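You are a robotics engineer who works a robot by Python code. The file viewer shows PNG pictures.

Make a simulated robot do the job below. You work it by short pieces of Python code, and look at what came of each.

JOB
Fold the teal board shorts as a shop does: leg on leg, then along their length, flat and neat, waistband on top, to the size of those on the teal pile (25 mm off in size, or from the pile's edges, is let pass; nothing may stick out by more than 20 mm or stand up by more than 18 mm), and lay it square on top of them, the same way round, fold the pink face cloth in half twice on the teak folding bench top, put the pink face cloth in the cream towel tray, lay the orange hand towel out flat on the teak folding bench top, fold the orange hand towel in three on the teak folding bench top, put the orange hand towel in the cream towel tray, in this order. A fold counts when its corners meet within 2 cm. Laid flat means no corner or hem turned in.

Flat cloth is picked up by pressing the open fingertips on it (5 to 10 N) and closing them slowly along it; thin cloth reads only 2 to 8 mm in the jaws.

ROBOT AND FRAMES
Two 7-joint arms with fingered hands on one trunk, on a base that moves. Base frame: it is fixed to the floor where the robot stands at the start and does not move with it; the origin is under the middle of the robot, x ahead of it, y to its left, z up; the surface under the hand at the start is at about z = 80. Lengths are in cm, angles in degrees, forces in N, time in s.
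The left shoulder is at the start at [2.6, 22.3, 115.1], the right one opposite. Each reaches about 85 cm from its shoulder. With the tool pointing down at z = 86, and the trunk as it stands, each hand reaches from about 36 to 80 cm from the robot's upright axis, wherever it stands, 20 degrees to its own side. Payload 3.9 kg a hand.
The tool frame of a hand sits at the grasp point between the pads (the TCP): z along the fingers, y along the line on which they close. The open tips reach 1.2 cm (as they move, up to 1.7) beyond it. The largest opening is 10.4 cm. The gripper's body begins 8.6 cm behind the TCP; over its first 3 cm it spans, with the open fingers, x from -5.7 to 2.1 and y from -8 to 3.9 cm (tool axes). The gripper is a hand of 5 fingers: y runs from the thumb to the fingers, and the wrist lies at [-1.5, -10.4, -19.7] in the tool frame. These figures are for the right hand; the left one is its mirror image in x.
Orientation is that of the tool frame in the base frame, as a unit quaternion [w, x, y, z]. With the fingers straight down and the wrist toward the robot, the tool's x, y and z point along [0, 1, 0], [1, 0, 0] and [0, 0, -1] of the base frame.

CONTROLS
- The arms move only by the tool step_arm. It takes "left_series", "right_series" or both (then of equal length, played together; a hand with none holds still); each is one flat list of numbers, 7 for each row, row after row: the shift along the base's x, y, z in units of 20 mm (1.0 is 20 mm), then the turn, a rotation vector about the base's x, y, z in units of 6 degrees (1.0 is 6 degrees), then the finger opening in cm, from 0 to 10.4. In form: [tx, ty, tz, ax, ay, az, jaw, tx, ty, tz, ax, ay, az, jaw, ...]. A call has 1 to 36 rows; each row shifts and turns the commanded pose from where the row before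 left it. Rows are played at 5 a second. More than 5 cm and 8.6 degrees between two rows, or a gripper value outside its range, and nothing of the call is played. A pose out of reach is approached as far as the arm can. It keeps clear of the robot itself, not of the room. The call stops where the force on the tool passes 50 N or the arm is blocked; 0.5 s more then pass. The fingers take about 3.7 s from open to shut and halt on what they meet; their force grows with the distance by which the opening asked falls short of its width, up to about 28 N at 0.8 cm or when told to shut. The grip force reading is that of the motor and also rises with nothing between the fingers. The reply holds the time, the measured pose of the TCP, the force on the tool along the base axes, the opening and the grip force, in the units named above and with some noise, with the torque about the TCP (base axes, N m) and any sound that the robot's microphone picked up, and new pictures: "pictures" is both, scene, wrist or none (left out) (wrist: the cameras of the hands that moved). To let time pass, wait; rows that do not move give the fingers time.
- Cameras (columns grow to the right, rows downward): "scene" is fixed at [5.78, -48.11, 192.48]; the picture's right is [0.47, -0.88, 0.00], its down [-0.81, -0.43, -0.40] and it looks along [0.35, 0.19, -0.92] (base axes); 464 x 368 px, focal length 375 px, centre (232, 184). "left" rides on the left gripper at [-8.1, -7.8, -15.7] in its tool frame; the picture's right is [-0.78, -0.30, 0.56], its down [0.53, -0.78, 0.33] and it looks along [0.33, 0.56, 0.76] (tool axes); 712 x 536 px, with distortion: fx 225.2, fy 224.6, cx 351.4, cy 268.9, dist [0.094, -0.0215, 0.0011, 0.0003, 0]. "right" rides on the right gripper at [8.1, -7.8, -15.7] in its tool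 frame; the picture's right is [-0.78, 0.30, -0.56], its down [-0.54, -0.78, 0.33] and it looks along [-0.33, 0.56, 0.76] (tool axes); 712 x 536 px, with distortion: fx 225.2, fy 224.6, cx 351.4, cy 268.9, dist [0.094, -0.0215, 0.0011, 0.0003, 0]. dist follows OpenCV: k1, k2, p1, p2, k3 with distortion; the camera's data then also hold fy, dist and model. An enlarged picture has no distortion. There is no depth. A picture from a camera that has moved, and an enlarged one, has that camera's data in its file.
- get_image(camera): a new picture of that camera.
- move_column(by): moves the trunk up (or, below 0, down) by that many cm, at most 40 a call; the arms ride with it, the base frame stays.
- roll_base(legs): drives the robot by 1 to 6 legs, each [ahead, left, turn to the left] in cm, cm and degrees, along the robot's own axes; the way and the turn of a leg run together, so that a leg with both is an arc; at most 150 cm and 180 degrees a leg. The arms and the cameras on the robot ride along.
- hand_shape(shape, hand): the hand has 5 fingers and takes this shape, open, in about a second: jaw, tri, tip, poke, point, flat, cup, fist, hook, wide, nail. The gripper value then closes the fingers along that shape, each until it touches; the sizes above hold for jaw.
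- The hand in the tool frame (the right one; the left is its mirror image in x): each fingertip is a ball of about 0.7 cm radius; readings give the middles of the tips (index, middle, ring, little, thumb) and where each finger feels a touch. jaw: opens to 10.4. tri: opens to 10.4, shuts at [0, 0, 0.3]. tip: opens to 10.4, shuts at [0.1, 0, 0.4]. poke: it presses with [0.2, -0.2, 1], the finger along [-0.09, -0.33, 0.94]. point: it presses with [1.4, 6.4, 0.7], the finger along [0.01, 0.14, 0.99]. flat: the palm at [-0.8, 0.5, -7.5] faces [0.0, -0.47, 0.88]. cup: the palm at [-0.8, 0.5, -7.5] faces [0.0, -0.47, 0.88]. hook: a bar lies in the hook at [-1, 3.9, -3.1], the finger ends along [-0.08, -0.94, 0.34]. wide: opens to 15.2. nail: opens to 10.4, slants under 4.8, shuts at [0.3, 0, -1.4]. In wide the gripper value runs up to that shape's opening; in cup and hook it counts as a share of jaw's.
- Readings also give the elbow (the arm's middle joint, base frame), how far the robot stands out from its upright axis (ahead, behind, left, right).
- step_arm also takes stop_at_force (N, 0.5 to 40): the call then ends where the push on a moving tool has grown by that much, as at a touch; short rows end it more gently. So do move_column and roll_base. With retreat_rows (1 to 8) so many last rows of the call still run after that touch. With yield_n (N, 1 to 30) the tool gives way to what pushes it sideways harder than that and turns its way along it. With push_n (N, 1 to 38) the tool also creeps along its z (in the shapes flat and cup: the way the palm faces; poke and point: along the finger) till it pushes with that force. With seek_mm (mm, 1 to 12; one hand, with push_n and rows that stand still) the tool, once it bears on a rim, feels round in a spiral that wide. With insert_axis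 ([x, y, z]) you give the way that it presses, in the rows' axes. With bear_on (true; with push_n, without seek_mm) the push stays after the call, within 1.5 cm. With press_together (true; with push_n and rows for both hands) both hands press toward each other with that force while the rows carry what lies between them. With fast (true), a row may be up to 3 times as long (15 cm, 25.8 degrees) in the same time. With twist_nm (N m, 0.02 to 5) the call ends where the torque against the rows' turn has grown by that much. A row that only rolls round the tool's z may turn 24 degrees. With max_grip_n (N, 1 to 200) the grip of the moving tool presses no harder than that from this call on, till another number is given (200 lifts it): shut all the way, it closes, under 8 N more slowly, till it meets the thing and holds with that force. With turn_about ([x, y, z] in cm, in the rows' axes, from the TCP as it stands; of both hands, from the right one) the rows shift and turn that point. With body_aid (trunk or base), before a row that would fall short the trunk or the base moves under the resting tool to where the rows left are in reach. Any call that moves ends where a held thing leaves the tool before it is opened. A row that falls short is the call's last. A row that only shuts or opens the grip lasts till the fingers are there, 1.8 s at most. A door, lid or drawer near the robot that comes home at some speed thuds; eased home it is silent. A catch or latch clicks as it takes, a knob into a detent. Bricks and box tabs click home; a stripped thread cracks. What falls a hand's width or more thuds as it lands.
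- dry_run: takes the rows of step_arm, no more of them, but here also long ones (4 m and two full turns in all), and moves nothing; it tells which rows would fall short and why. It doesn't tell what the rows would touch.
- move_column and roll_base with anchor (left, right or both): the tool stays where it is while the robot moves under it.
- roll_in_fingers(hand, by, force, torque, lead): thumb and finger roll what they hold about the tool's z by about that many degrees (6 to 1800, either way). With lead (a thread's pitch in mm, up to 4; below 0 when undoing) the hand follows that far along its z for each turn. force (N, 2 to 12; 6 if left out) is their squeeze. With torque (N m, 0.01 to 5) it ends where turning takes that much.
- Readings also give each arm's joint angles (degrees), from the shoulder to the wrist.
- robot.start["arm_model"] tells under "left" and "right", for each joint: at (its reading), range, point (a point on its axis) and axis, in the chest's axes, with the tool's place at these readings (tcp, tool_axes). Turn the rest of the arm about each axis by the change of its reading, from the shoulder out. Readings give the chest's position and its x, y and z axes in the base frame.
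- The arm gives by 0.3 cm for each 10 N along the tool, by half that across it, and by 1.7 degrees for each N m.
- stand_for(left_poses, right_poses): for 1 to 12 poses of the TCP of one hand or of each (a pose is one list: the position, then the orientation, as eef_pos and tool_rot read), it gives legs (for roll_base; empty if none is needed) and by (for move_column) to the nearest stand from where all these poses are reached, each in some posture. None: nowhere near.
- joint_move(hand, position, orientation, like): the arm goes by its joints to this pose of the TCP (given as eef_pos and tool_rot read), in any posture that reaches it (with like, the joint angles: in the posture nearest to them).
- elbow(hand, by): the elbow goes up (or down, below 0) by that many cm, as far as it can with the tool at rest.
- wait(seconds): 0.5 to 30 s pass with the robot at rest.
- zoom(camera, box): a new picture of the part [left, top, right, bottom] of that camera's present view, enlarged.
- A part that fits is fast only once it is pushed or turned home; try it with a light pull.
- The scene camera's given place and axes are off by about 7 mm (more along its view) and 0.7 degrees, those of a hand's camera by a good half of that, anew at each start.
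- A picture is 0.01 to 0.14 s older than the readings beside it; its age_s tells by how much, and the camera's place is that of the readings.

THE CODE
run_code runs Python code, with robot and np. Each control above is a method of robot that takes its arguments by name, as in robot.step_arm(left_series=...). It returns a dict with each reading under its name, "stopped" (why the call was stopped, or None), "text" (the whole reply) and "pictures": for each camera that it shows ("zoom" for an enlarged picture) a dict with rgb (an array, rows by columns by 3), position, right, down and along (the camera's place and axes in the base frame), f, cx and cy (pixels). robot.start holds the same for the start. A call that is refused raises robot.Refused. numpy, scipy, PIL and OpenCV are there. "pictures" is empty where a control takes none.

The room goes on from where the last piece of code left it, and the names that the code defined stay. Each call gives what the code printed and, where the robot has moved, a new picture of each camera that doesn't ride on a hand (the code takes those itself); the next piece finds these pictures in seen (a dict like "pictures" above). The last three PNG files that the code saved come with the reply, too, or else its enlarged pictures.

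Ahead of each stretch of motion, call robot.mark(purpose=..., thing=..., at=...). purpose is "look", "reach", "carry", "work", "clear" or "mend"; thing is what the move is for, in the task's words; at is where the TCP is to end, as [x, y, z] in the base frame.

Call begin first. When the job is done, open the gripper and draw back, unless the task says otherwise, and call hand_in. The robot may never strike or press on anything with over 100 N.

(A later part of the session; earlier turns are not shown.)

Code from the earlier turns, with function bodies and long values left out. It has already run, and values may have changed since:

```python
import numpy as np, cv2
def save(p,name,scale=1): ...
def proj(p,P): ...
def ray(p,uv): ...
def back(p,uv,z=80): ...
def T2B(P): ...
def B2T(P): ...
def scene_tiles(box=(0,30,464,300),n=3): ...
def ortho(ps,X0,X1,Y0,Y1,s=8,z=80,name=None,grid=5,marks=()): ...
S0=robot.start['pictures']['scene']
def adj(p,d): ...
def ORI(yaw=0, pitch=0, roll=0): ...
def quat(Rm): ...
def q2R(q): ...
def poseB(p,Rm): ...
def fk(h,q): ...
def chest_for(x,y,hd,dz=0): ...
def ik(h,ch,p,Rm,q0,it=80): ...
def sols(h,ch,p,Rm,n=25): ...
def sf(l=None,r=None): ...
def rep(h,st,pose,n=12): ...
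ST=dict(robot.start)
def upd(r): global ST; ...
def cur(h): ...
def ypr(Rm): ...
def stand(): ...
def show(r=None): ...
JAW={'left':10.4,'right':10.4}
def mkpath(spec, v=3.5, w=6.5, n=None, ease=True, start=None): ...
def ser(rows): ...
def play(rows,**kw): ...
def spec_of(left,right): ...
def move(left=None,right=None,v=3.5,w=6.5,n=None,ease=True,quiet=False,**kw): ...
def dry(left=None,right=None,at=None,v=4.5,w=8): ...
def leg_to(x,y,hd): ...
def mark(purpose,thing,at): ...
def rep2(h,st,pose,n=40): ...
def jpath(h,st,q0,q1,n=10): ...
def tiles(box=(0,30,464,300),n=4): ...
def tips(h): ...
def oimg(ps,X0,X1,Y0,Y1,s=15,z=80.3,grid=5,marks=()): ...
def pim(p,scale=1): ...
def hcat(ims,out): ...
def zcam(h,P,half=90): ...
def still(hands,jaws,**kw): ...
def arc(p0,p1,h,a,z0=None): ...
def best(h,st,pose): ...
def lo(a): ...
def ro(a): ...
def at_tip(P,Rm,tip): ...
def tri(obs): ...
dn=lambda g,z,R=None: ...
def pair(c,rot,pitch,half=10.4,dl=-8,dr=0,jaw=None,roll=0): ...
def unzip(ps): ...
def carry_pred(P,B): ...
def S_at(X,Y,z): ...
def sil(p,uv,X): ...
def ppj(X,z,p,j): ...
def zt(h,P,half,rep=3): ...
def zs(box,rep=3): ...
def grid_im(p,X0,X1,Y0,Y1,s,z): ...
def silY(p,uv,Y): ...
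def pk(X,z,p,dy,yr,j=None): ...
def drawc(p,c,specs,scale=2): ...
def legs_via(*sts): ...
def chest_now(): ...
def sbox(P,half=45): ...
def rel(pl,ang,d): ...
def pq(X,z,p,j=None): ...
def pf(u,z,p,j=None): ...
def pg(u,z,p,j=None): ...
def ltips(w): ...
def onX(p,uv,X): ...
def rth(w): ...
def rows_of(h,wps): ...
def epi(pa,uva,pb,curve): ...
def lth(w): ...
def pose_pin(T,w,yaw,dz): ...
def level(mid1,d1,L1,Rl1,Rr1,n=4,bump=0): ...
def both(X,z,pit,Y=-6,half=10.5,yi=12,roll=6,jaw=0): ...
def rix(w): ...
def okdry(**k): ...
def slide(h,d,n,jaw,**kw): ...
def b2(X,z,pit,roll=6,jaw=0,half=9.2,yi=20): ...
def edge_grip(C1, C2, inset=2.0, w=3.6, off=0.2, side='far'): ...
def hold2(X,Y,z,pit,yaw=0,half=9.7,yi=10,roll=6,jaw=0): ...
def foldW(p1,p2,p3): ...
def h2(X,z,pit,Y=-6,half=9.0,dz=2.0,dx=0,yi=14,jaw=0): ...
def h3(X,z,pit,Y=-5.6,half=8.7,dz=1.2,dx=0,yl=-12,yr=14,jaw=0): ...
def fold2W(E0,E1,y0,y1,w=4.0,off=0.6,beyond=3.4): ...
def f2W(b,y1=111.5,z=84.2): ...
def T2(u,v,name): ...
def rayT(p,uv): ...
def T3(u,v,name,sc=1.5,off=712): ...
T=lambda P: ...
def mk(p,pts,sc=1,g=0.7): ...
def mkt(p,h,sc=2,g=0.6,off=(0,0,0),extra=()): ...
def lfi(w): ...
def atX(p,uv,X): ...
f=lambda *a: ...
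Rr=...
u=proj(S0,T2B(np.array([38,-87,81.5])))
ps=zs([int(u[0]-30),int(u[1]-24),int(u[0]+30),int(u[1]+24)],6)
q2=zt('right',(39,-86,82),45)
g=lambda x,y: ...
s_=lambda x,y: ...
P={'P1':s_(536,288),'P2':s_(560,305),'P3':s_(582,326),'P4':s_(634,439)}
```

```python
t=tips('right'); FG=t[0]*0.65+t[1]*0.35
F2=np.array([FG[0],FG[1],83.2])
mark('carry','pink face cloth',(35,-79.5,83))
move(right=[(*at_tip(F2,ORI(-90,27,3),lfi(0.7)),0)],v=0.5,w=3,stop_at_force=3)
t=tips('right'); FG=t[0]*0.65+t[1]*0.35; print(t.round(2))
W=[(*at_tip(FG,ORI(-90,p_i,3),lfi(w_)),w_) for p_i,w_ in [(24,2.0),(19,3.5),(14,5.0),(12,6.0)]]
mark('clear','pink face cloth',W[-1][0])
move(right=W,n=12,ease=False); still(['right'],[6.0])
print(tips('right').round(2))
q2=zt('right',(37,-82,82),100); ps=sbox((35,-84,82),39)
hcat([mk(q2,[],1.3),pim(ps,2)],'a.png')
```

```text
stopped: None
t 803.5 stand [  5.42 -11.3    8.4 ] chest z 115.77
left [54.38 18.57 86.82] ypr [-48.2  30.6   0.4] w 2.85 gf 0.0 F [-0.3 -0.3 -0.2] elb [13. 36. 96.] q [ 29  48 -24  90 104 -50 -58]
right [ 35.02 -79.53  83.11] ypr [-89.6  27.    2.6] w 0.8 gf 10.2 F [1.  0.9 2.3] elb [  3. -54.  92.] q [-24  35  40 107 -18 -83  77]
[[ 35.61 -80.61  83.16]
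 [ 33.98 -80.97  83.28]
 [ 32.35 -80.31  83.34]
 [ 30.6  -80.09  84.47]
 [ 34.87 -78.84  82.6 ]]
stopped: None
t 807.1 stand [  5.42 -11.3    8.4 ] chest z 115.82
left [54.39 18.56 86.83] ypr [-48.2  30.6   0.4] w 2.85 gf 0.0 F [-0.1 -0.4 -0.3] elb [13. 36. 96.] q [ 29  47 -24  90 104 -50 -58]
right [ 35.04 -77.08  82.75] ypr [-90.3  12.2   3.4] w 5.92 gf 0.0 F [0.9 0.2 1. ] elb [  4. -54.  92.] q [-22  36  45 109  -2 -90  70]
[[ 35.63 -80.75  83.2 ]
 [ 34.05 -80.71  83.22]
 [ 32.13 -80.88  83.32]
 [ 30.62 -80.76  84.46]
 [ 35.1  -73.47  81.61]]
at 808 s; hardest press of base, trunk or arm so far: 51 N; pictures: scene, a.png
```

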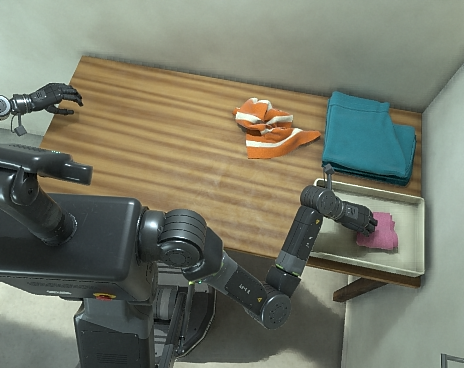

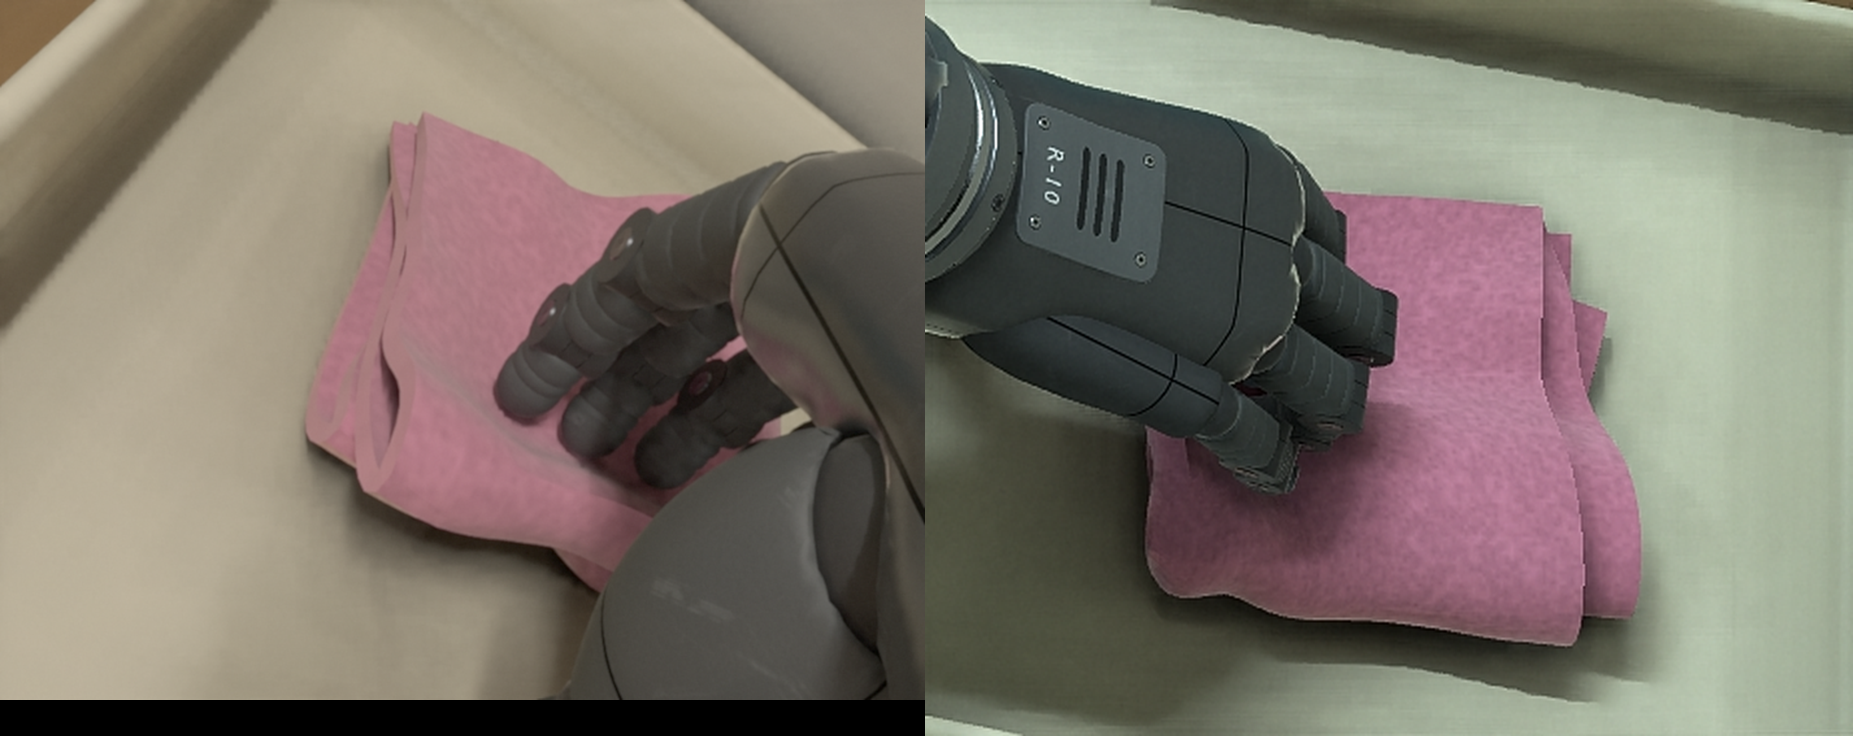

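```python
def two_tip(TH,IX,roll=0,h='right'):
    # pose and jaw that put the thumb tip at TH and the index tip at IX
    from scipy.optimize import least_squares
    sx=1 if h=='right' else -1
    def res(x):
        Rm=ORI(x[0],x[1],roll); w=x[2]
        return Rm@(np.array([0.6*sx,0.7+w/2,0.35])-rth(w))-(np.array(IX)-np.array(TH))
    d=np.array(IX)-np.array(TH)
    x=least_squares(res,[np.degrees(np.arctan2(d[1],d[0])),0,np.linalg.norm(d)-1.5]).x
    Rm=ORI(x[0],x[1],roll); return (np.array(TH)-Rm@rth(x[2]),Rm,float(x[2]))
TH=np.array([30.7,-88.0,83.1]); IX=np.array([37.4,-89.5,82.0])
g=two_tip(TH,IX); print(g[0],ypr(g[1]),g[2])
g2=two_tip(TH,IX+[2,0.9,0]); print(g2[0],ypr(g2[1]),g2[2])
p,Rm=cur('right')
hov=two_tip(TH+[0,0,3.2],IX+[0,0,3.6])
Rr=[(p+[0,0,3.5],Rm,6),((34.5,-83,88),ORI(-55,2,1),5.7),hov]
print(okdry(right=Rr+[g,g2]))
```

```text
[ 34.05 -89.06  82.85] [-17.63  -8.56   0.  ] 5.4371278302410895
[ 35.09 -88.61  82.86] [-7.89 -6.75  0.  ] 7.278985117826861
True
at 808 s; hardest press of base, trunk or arm so far: 51 N; pictures: scene
```

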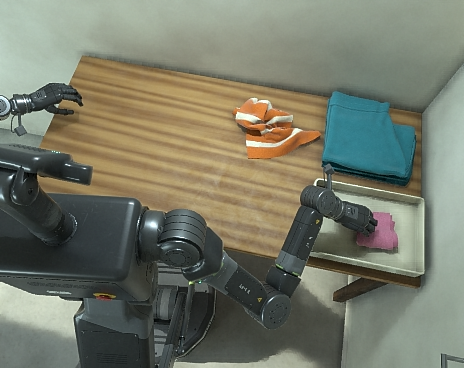

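```python
mark('mend','pink face cloth',g[0])
move(right=Rr,v=2,w=6)
print(tips('right').round(2))
q2=zt('right',(37,-89,83),70); ps=sbox((35,-86,82),39)
P_=[(IX+[0,0,-0.7],'cyan'),(TH+[0,0,-0.7],'yellow')]
hcat([mkt(q2,'right',1.3,extra=P_),mkt(ps,'right',2,.8,extra=P_)],'a.png')
```

```text
stopped: None
t 811.4 stand [  5.42 -11.3    8.4 ] chest z 115.79
left [54.39 18.51 86.84] ypr [-48.2  30.6   0.4] w 2.85 gf 0.0 F [-0.2 -0.4 -0.3] elb [13. 36. 96.] q [ 29  47 -24  90 104 -50 -58]
right [ 34.03 -89.14  86.24] ypr [-17.5  -5.4  -0.2] w 5.41 gf 0.0 F [ 1.3  0.6 -0.1] elb [  8. -63. 103.] q [-30  61  68  57  70 -73 -35]
[[ 37.41 -89.58  85.49]
 [ 36.92 -91.2   85.58]
 [ 36.44 -92.88  85.94]
 [ 36.29 -94.39  87.07]
 [ 30.67 -88.11  86.25]]
at 811 s; hardest press of base, trunk or arm so far: 51 N; pictures: scene, a.png
```

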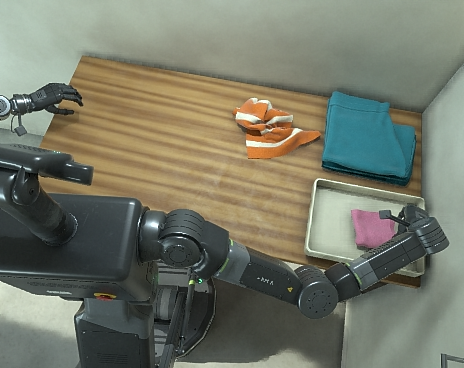

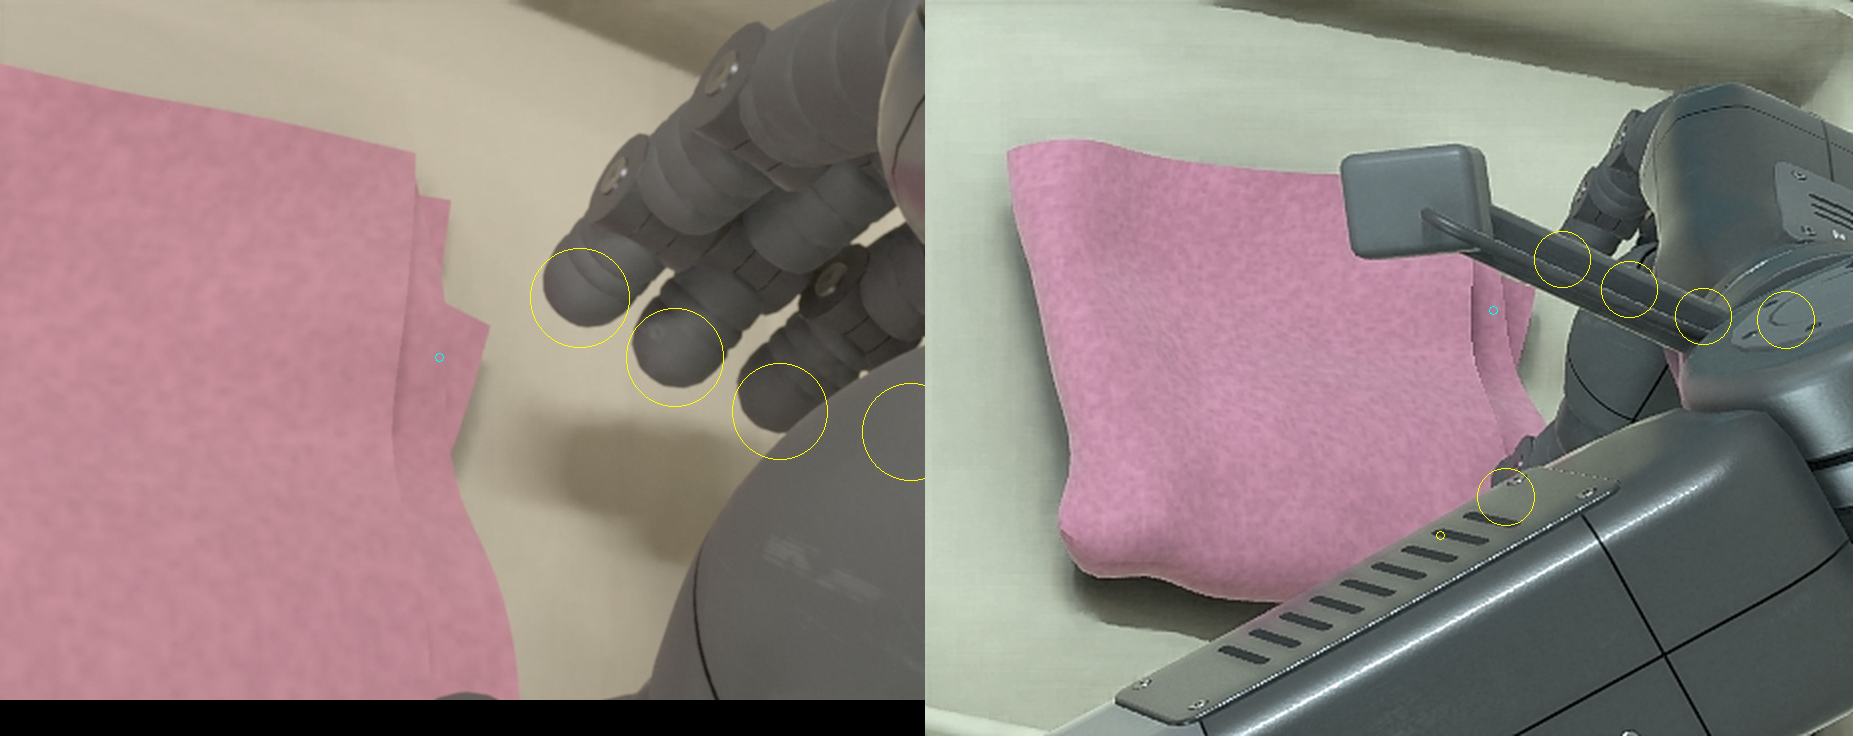

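```python
f=lambda *a: np.array(a)/1.3
print(B2T(q2['position']))
for nm,uv,zs_ in [('AR',(415,153),(82.3,82.8)),('AL',(451,200),(80.9,81.2)),('BL',(490,325),(81.3,81.8)),('Bedge',(438,340),(82,82.4)),('target',(457,366),(81.3,81.7))]:
    print(nm,[B2T(back(q2,f(*uv),z))[0].round(2).tolist() for z in zs_])
q3=zt('right',(38,-89.5,81.7),30,6)
a=q3['rgb']; a=np.clip((a-90)*2.2,0,255); hcat([pim({'rgb':a},1.5)],'a.png'); qh=q3
```

```text
[ 30.42 -79.59 102.64]
AR [[40.27, -88.11, 82.3], [40.03, -87.9, 82.8]]
AL [[40.32, -89.49, 80.9], [40.19, -89.35, 81.2]]
BL [[38.18, -90.34, 81.3], [38.0, -90.09, 81.8]]
Bedge [[37.44, -89.11, 82.0], [37.3, -88.92, 82.4]]
target [[37.33, -89.84, 81.3], [37.2, -89.64, 81.7]]
at 811 s; hardest press of base, trunk or arm so far: 51 N; pictures: a.png
```

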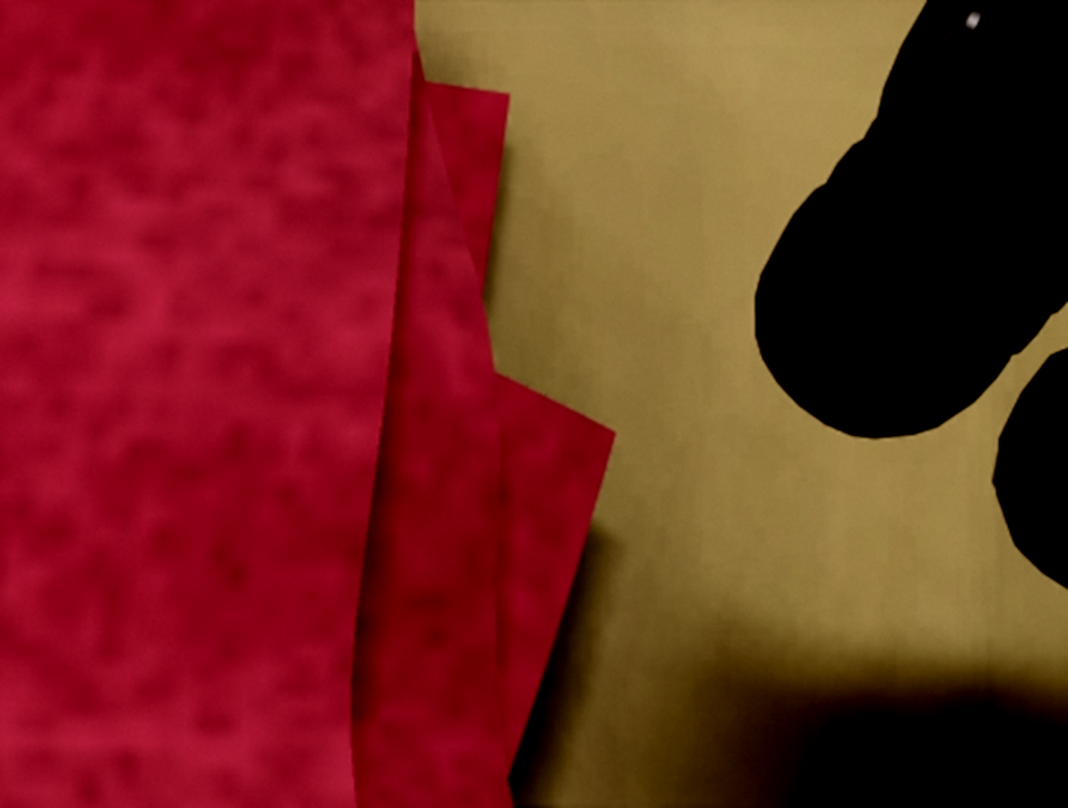

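```python
TH=np.array([30.7,-88.1,83.0]); IX=np.array([37.4,-89.75,81.85])
g=two_tip(TH,IX); mark('mend','pink face cloth',g[0])
move(right=[(g[0]+[0,0,1.5],g[1],JAW['right']),(g[0],g[1],JAW['right'])],v=0.7,stop_at_force=5)
print(tips('right').round(2), ST.get('right_touch'))
print([k for k in ST if 'right' in k])
q2=zt('right',(37,-89,82),60)
hcat([mk(q2,[],1.5)],'a.png')
```

```text
stopped: None
t 813.3 stand [  5.42 -11.3    8.4 ] chest z 115.79
left [54.4  18.52 86.84] ypr [-48.2  30.6   0.4] w 2.85 gf 0.1 F [-0.2 -0.4 -0.4] elb [13. 36. 96.] q [ 29  47 -24  90 104 -50 -58]
right [ 34.04 -89.19  82.8 ] ypr [-19.   -8.7  -0.2] w 5.38 gf 0.1 F [0.9 0.2 2. ] elb [  9. -63. 103.] q [-27  62  60  52  70 -71 -35]
[[ 37.37 -89.71  81.86]
 [ 36.84 -91.32  81.95]
 [ 36.33 -93.    82.31]
 [ 36.2  -94.52  83.42]
 [ 30.72 -88.08  83.01]] [None, None, None, None, [0.4, -3.03, 1.25]]
['right_eef_pos', 'right_tool_rot', 'right_ft_force', 'right_wrist_torque', 'right_grip_width', 'right_finger_force', 'right_shape', 'right_fingertips', 'right_joint angles', 'right_elbow', "right joints allow a turn about the tool's z of", 'right_mean force', 'right_touch', 'the right forearm leant on something, up to 55 N', 'stopped in row 4 (right hand)', 'right hand out of reach, approached as far as the arm can', 'the right hand was carried 1.3 cm aside', 'stopped in row 8 (right hand)', 'stopped in row 3 (right hand)', 'right_still pressing with']
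at 813 s; hardest press of base, trunk or arm so far: 51 N; pictures: scene, a.png
```

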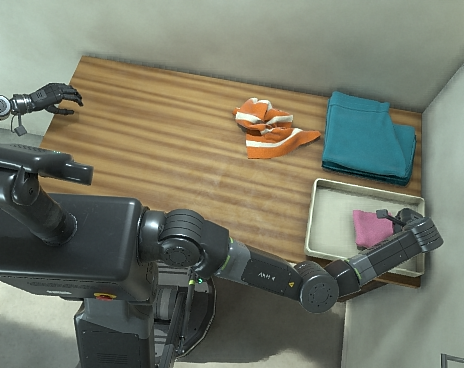

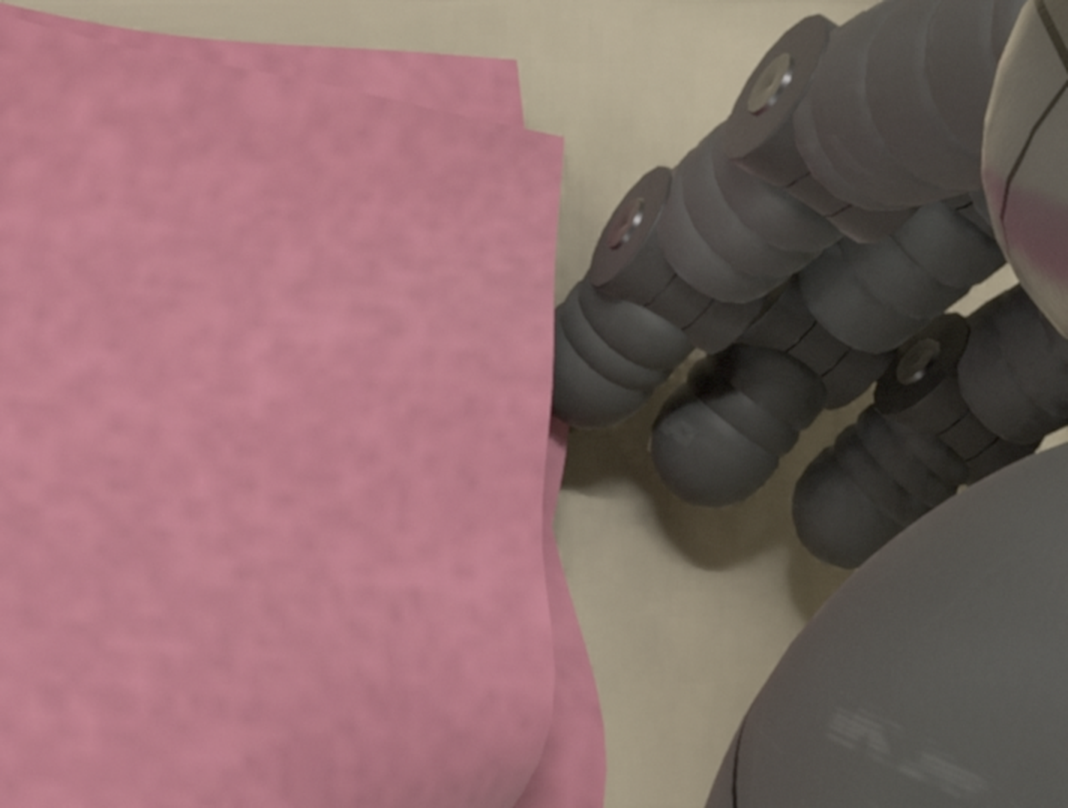

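```python
IX=np.array([37.4,-89.7,81.5])
g=two_tip(TH,IX)
move(right=[(g[0],g[1],JAW['right'])],n=3,ease=False,stop_at_force=4)
print(tips('right').round(2), ST.get('right_touch'))
q2=zt('right',(37,-89,82),60); ps=sbox((37,-87,82),39)
hcat([mk(q2,[],1.3),pim(ps,2)],'a.png')
```

```text
stopped: None
t 814.4 stand [  5.41 -11.31   8.4 ] chest z 115.79
left [54.39 18.53 86.84] ypr [-48.2  30.6   0.4] w 2.85 gf 0.0 F [-0.2 -0.5 -0.3] elb [13. 36. 96.] q [ 29  47 -24  90 104 -50 -58]
right [ 34.14 -89.31  82.74] ypr [-18.8 -11.3   0.1] w 5.38 gf 0.0 F [ 1.3 -0.7  5.5] elb [ 10. -64. 104.] q [-25  64  57  48  70 -72 -36]
[[ 37.28 -89.79  81.69]
 [ 36.91 -91.42  81.73]
 [ 36.42 -93.1   82.08]
 [ 36.34 -94.65  83.17]
 [ 30.83 -88.21  83.11]] [None, None, None, None, [0.4, -3.03, 1.25]]
at 814 s; hardest press of base, trunk or arm so far: 51 N; pictures: scene, a.png
```

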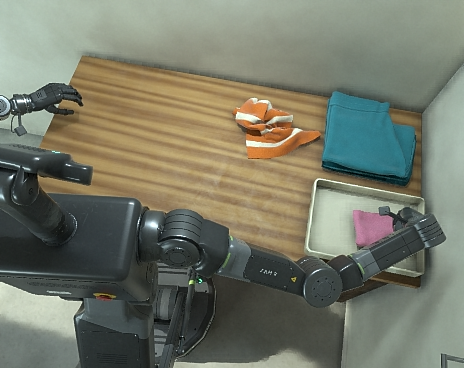

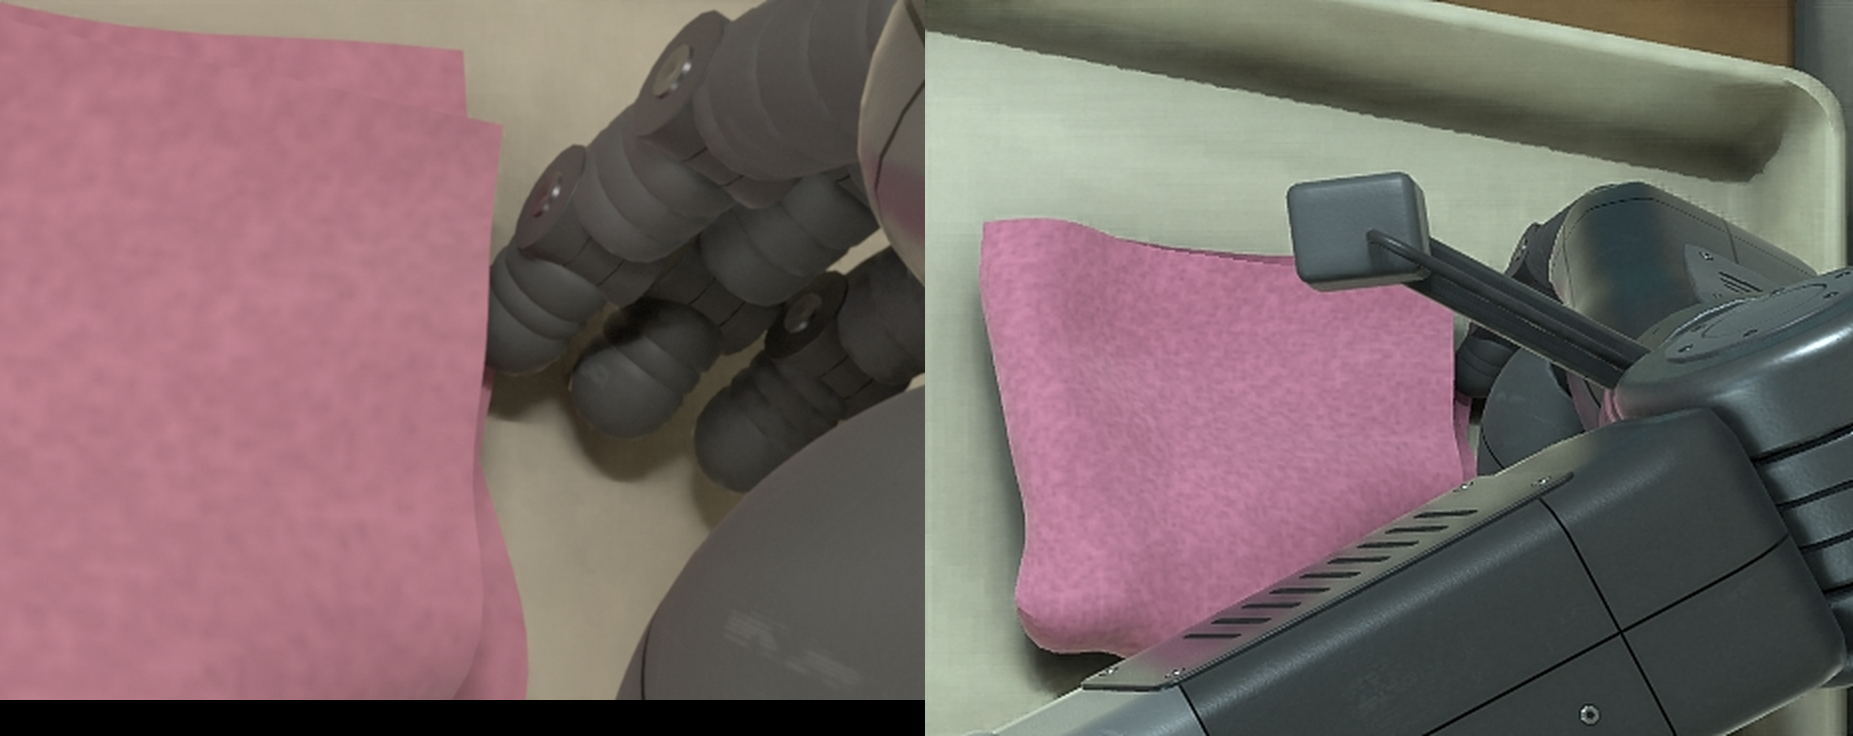

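```python
TH=np.array([30.8,-88.2,83.02])
W=[two_tip(TH,np.array(ix)) for ix in [(38.0,-89.7,81.55),(38.8,-89.5,81.6),(39.6,-89.15,81.7)]]
mark('mend','pink face cloth',W[-1][0])
r=move(right=W,n=6,ease=False); still(['right'],[W[-1][2]])
print(tips('right').round(2)); print([l for l in r['text'].split('\n') if 'touch' in l])
q2=zt('right',(38,-89,82),60); ps=sbox((37,-87,82),39)
hcat([mk(q2,[],1.3),pim(ps,2)],'a.png')
```

```text
stopped: None
t 816.1 stand [  5.42 -11.3    8.4 ] chest z 115.94
left [54.39 18.56 86.9 ] ypr [-48.2  30.6   0.4] w 2.85 gf 0.1 F [ 0.  -0.2 -0.2] elb [13. 36. 96.] q [ 28  47 -24  90 104 -50 -58]
right [ 35.31 -88.99  82.7 ] ypr [-9.8 -7.8  0.2] w 7.39 gf 7.9 F [ 2.6 -0.3  4.7] elb [ 11. -64. 104.] q [-23  65  55  45  76 -71 -48]
[[ 39.22 -89.03  81.69]
 [ 38.38 -90.6   81.74]
 [ 37.96 -92.05  82.19]
 [ 38.   -93.88  83.37]
 [ 31.8  -88.4   82.92]]
[]
at 817 s; hardest press of base, trunk or arm so far: 51 N; pictures: scene, a.png
```

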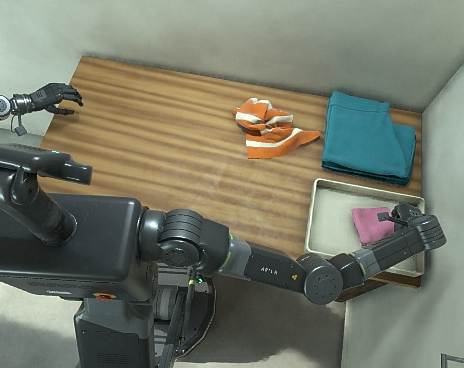

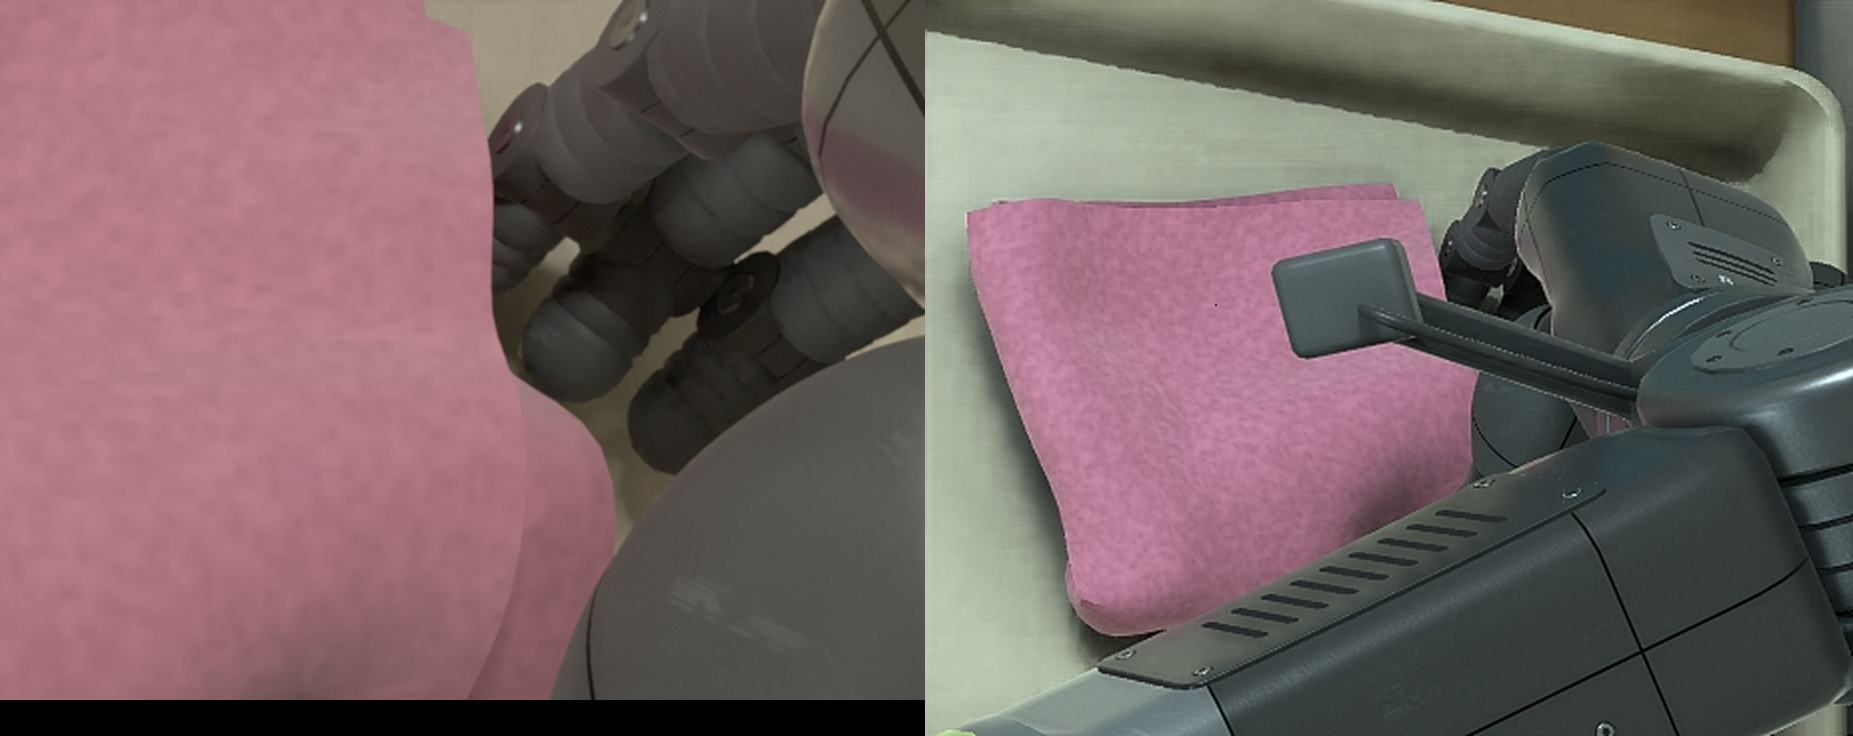

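```python
p,Rm=cur('right')
mark('clear','pink face cloth',p+[0,1,5])
move(right=[(p+[0,0,0.9],Rm,6.2),(p+[0,0,3],Rm,6.2),(p+[2.5,-0.5,6],ORI(-12,-5,0),6.2)],v=1.0)
q2=zt('right',(39,-87,82),60); ps=sbox((36,-84,82),39)
hcat([mk(q2,[],1.3),pim(ps,2)],'a.png')
```

```text
stopped: None
t 820.1 stand [  5.42 -11.3    8.4 ] chest z 115.93
left [54.4  18.5  86.84] ypr [-48.2  30.6   0.4] w 2.85 gf 0.1 F [-0.1 -0.3  0. ] elb [13. 36. 96.] q [ 28  47 -24  90 104 -50 -58]
right [ 37.56 -89.37  88.42] ypr [-11.9  -6.   -0.5] w 6.14 gf 0.1 F [1.4 0.9 0. ] elb [ 12. -64. 106.] q [-25  68  60  49  75 -74 -41]
at 820 s; hardest press of base, trunk or arm so far: 51 N; pictures: scene, a.png
```

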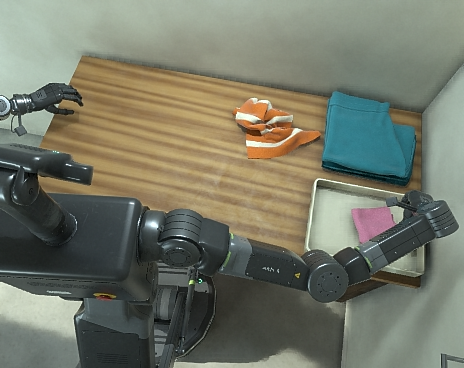

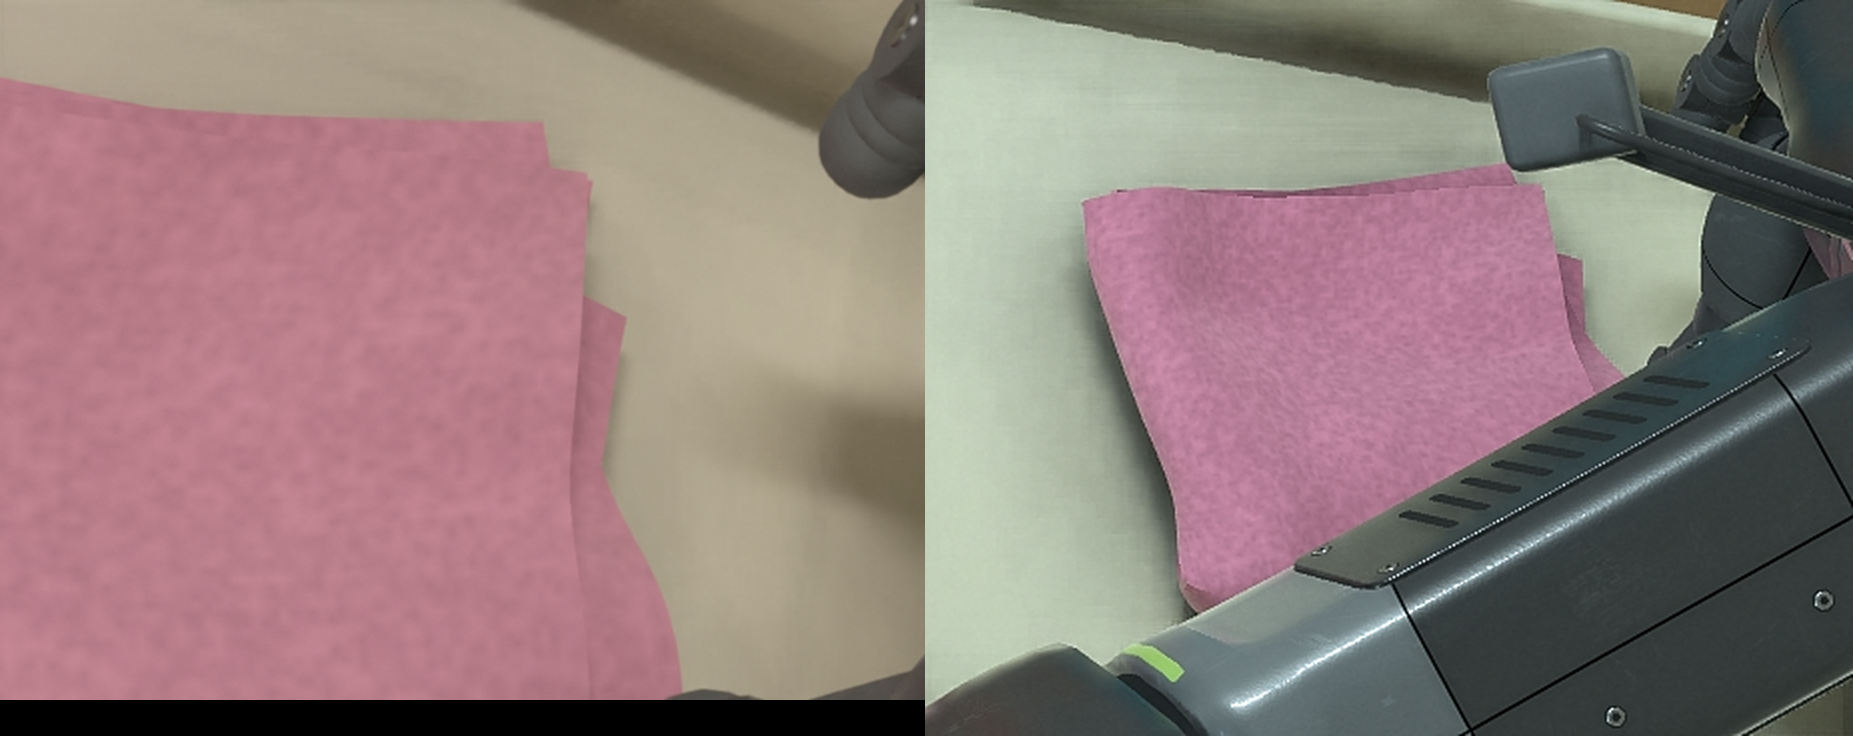

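```python
f=lambda *a: np.array(a)/1.3; s_=lambda x,y: np.array([x-925,y])/2
print(B2T(q2['position']))
for nm,uv,zs_ in [('AR',(585,173),(82.3,82.8)),('AL',(592,181),(80.9,81.2)),('BR',(543,123),(81.5,82)),('BL',(626,318),(81.3,81.8)),('BL2',(603,470),(81.3,81.8)),('Aedge',(578,350),(82.6,83.2)),('Aedge',(571,500),(83,84))]:
    print(nm,[B2T(back(q2,f(*uv),z))[0].round(2).tolist() for z in zs_])
for nm,uv,zs_ in [('AR',(1542,185),(82.3,82.8)),('BR',(1507,163),(81.5,82)),('BL',(1582,260),(81.3,81.8))]:
    print('scene',nm,[B2T(back(ps,s_(*uv),z))[0].round(2).tolist() for z in zs_])
q3=zt('right',(36,-88,82),95,6)
a=q3['rgb']; a=np.clip((a[...,0]-120)*3.0,0,255); hcat([pim({'rgb':np.dstack([a]*3)},1.3),oimg([q3],27,45,-93,-79,s=40,z=82,grid=1)],'a.png')
```

```text
[ 33.19 -80.2  104.85]
AR [[41.94, -88.01, 82.3], [41.74, -87.84, 82.8]]
AL [[42.4, -88.64, 80.9], [42.29, -88.53, 81.2]]
BR [[42.73, -87.46, 81.5], [42.53, -87.31, 82.0]]
BL [[40.44, -89.56, 81.3], [40.28, -89.36, 81.8]]
BL2 [[38.2, -89.79, 81.3], [38.1, -89.59, 81.8]]
Aedge [[39.38, -88.48, 82.6], [39.21, -88.26, 83.2]]
Aedge [[37.34, -88.76, 83.0], [37.15, -88.37, 84.0]]
scene AR [[41.98, -88.34, 82.3], [41.76, -88.15, 82.8]]
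scene BR [[42.77, -87.7, 81.5], [42.55, -87.52, 82.0]]
scene BL [[40.52, -89.82, 81.3], [40.31, -89.63, 81.8]]
at 820 s; hardest press of base, trunk or arm so far: 51 N; pictures: a.png
```

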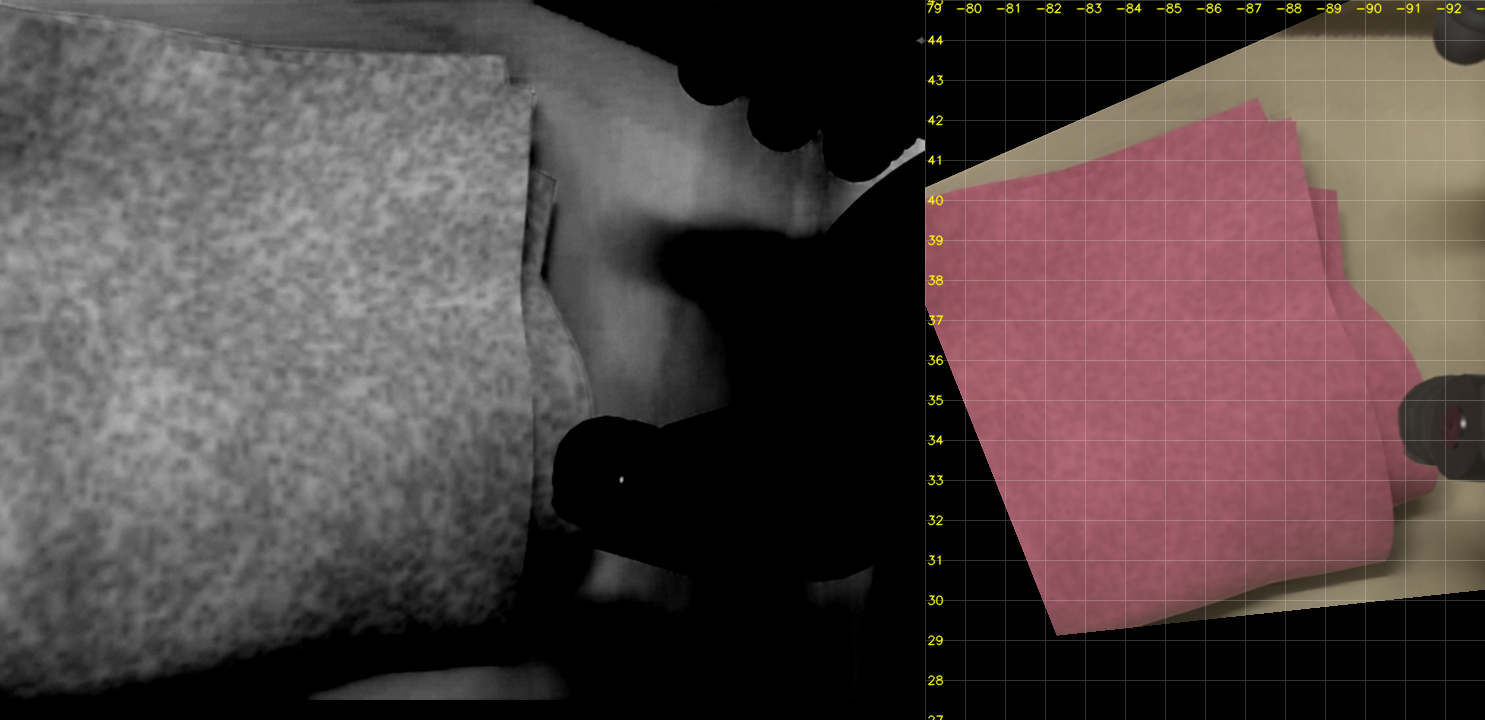

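```python
TH=np.array([32.0,-88.7,83.05])
a0=two_tip(TH+[0,0,2],np.array([39.7,-90.0,84.6])); a1=two_tip(TH,np.array([39.7,-90.0,82.7])); a2=two_tip(TH,np.array([39.75,-89.25,82.4]))
jw=6.2
mark('mend','pink face cloth',a2[0])
move(right=[(a0[0],a0[1],jw),(a1[0],a1[1],jw)],v=1.2,quiet=True); r=move(right=[(a2[0],a2[1],jw)],n=3,ease=False,quiet=True); r=still(['right'],[jw]*3)
F0=B2T(ST['right_ft_force']); print(a2[2],F0.round(2),tips('right').round(2))
q2=zt('right',(38.5,-89,82),60); ps=sbox((37,-87,82),39)
hcat([mk(q2,[],1.3),pim(ps,2)],'a.png'); print(r['text'])
```

```text
6.28319754025192 [ 0.92 -0.05  0.6 ] [[ 39.72 -89.25  82.37]
 [ 39.5  -90.89  82.41]
 [ 39.33 -92.68  82.81]
 [ 39.42 -94.1   83.93]
 [ 32.11 -88.74  82.91]]
t: 823.7
left_eef_pos: [47.48, 32.37, 86.84]
left_tool_rot: [0.23, 0.846, 0.463, 0.129]
left_ft_force: [-0.1, -0.2, 0.0]
left_mean force: [0.01, -0.23, -0.02]
left_wrist_torque: [0.03, 0.04, 0.06]
left_grip_width: 2.85
left_finger_force: 0.0
left_shape: jaw
left_fingertips: [[-0.63, 2.21, 0.42], [1.09, 2.23, 0.48], [2.7, 2.18, -0.07], [4.27, 2.56, -1.17], [-0.06, -2.33, 0.25]]
left_joint angles: [28.5, 47.3, -23.7, 89.5, 104.3, -49.5, -58.5]
left_elbow: [2.6, 38.1, 96.0]
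right_eef_pos: [58.48, -76.42, 83.02]
right_tool_rot: [-0.021, 0.662, 0.749, -0.027]
right_ft_force: [0.9, 0.2, 0.6]
right_mean force: [0.87, 0.57, 0.54]
right_wrist_torque: [-0.05, 0.14, 0.0]
right_grip_width: 6.21
right_finger_force: 0.1
right_shape: jaw
right_fingertips: [[0.58, 3.78, 0.39], [-1.08, 3.8, 0.36], [-2.87, 3.87, -0.04], [-4.27, 4.09, -1.17], [-0.04, -3.84, 0.37]]
right_joint angles: [-21.3, 63.0, 58.4, 46.1, 75.8, -70.9, -50.8]
right_elbow: [27.5, -58.1, 103.2]
right joints allow a turn about the tool's z of: [140.0, -10.0]
trunk travel left (down, up): [-27.3, 11.8]
robot x, y, heading: [8.24, -9.44, 23.9]
stands out: [58.0, 38.0, 53.0, 88.0]
chest position: [6.91, -10.24, 115.93]
chest axes: [[0.9138, 0.403, -0.0504], [-0.4034, 0.915, 0.0013], [0.0466, 0.0191, 0.9987]]
hardest press of base, trunk or arm so far: 51 N
stops so far: 1
at 824 s; hardest press of base, trunk or arm so far: 51 N; pictures: scene, a.png
```

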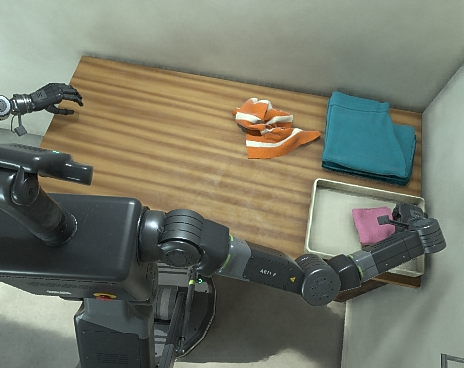

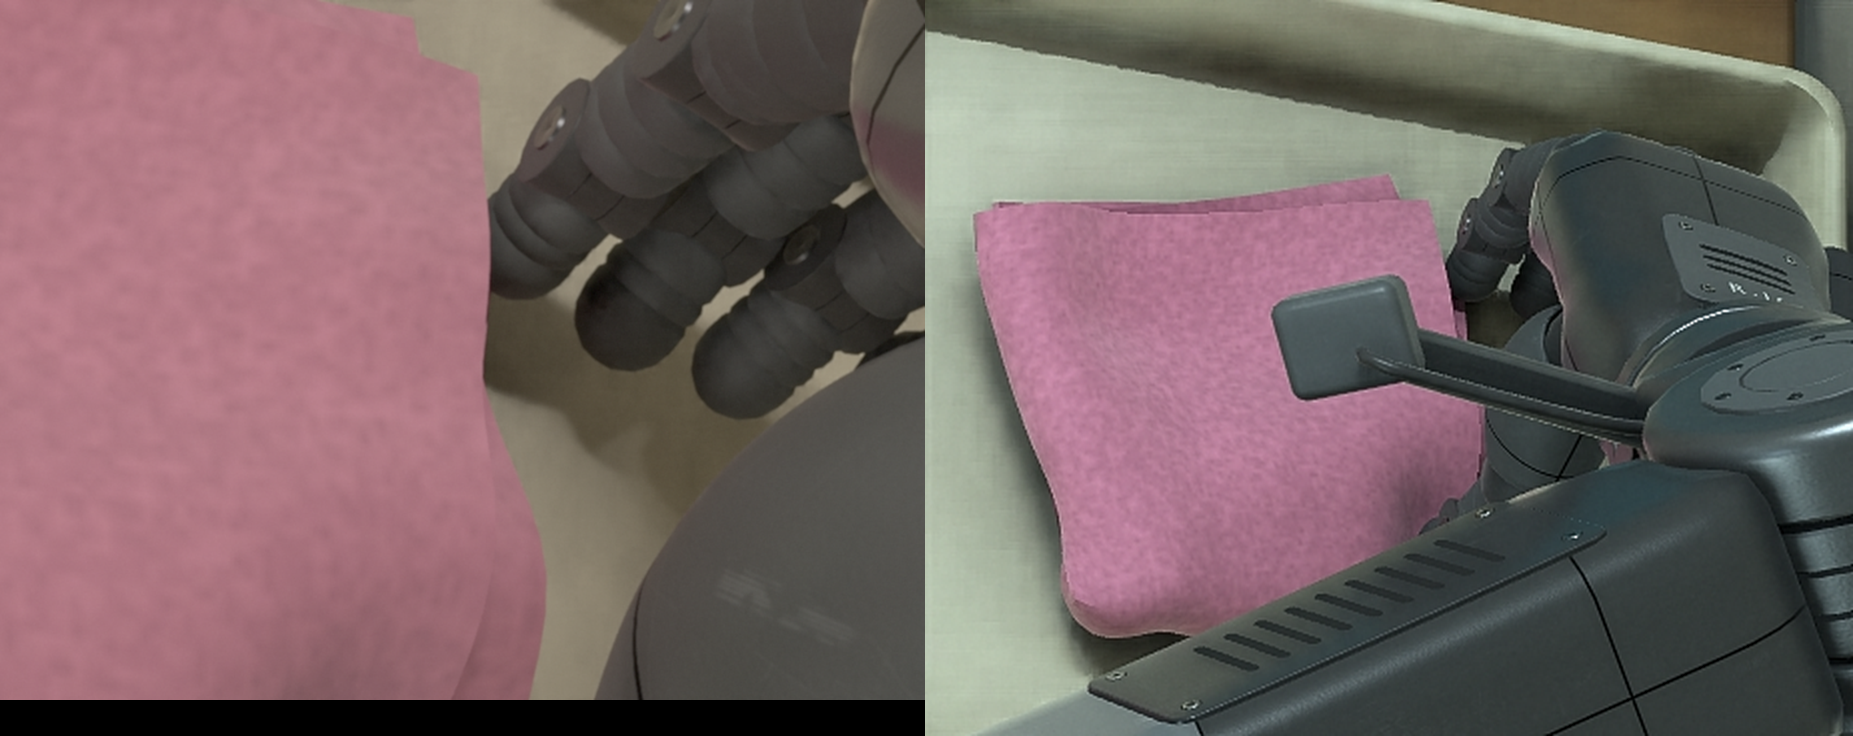

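```python
def Fz(h='right'):
    r=robot.wait(seconds=0.5); upd(r); return B2T(np.array(r[h+'_mean force'])).round(2)
TH=np.array([32.0,-88.7,82.65]); a=two_tip(TH,np.array([39.75,-89.2,82.4]))
r=move(right=[(a[0],a[1],jw)],n=2,ease=False,quiet=True); print(Fz(),tips('right')[[0,4]].round(2))
a=two_tip(TH,np.array([39.75,-89.15,82.0]))
r=move(right=[(a[0],a[1],jw)],n=2,ease=False,quiet=True); print(Fz(),tips('right')[[0,4]].round(2))
q2=zt('right',(38.5,-89,82),60); ps=sbox((37,-87,82),39)
hcat([mk(q2,[],1.3),pim(ps,2)],'a.png')
```

```text
[0.98 0.37 0.89] [[ 39.64 -89.2   82.41]
 [ 32.01 -88.76  82.65]]
[0.34 0.9  1.93] [[ 38.77 -88.95  82.03]
 [ 33.03 -88.74  82.61]]
at 826 s; hardest press of base, trunk or arm so far: 51 N; pictures: scene, a.png
```

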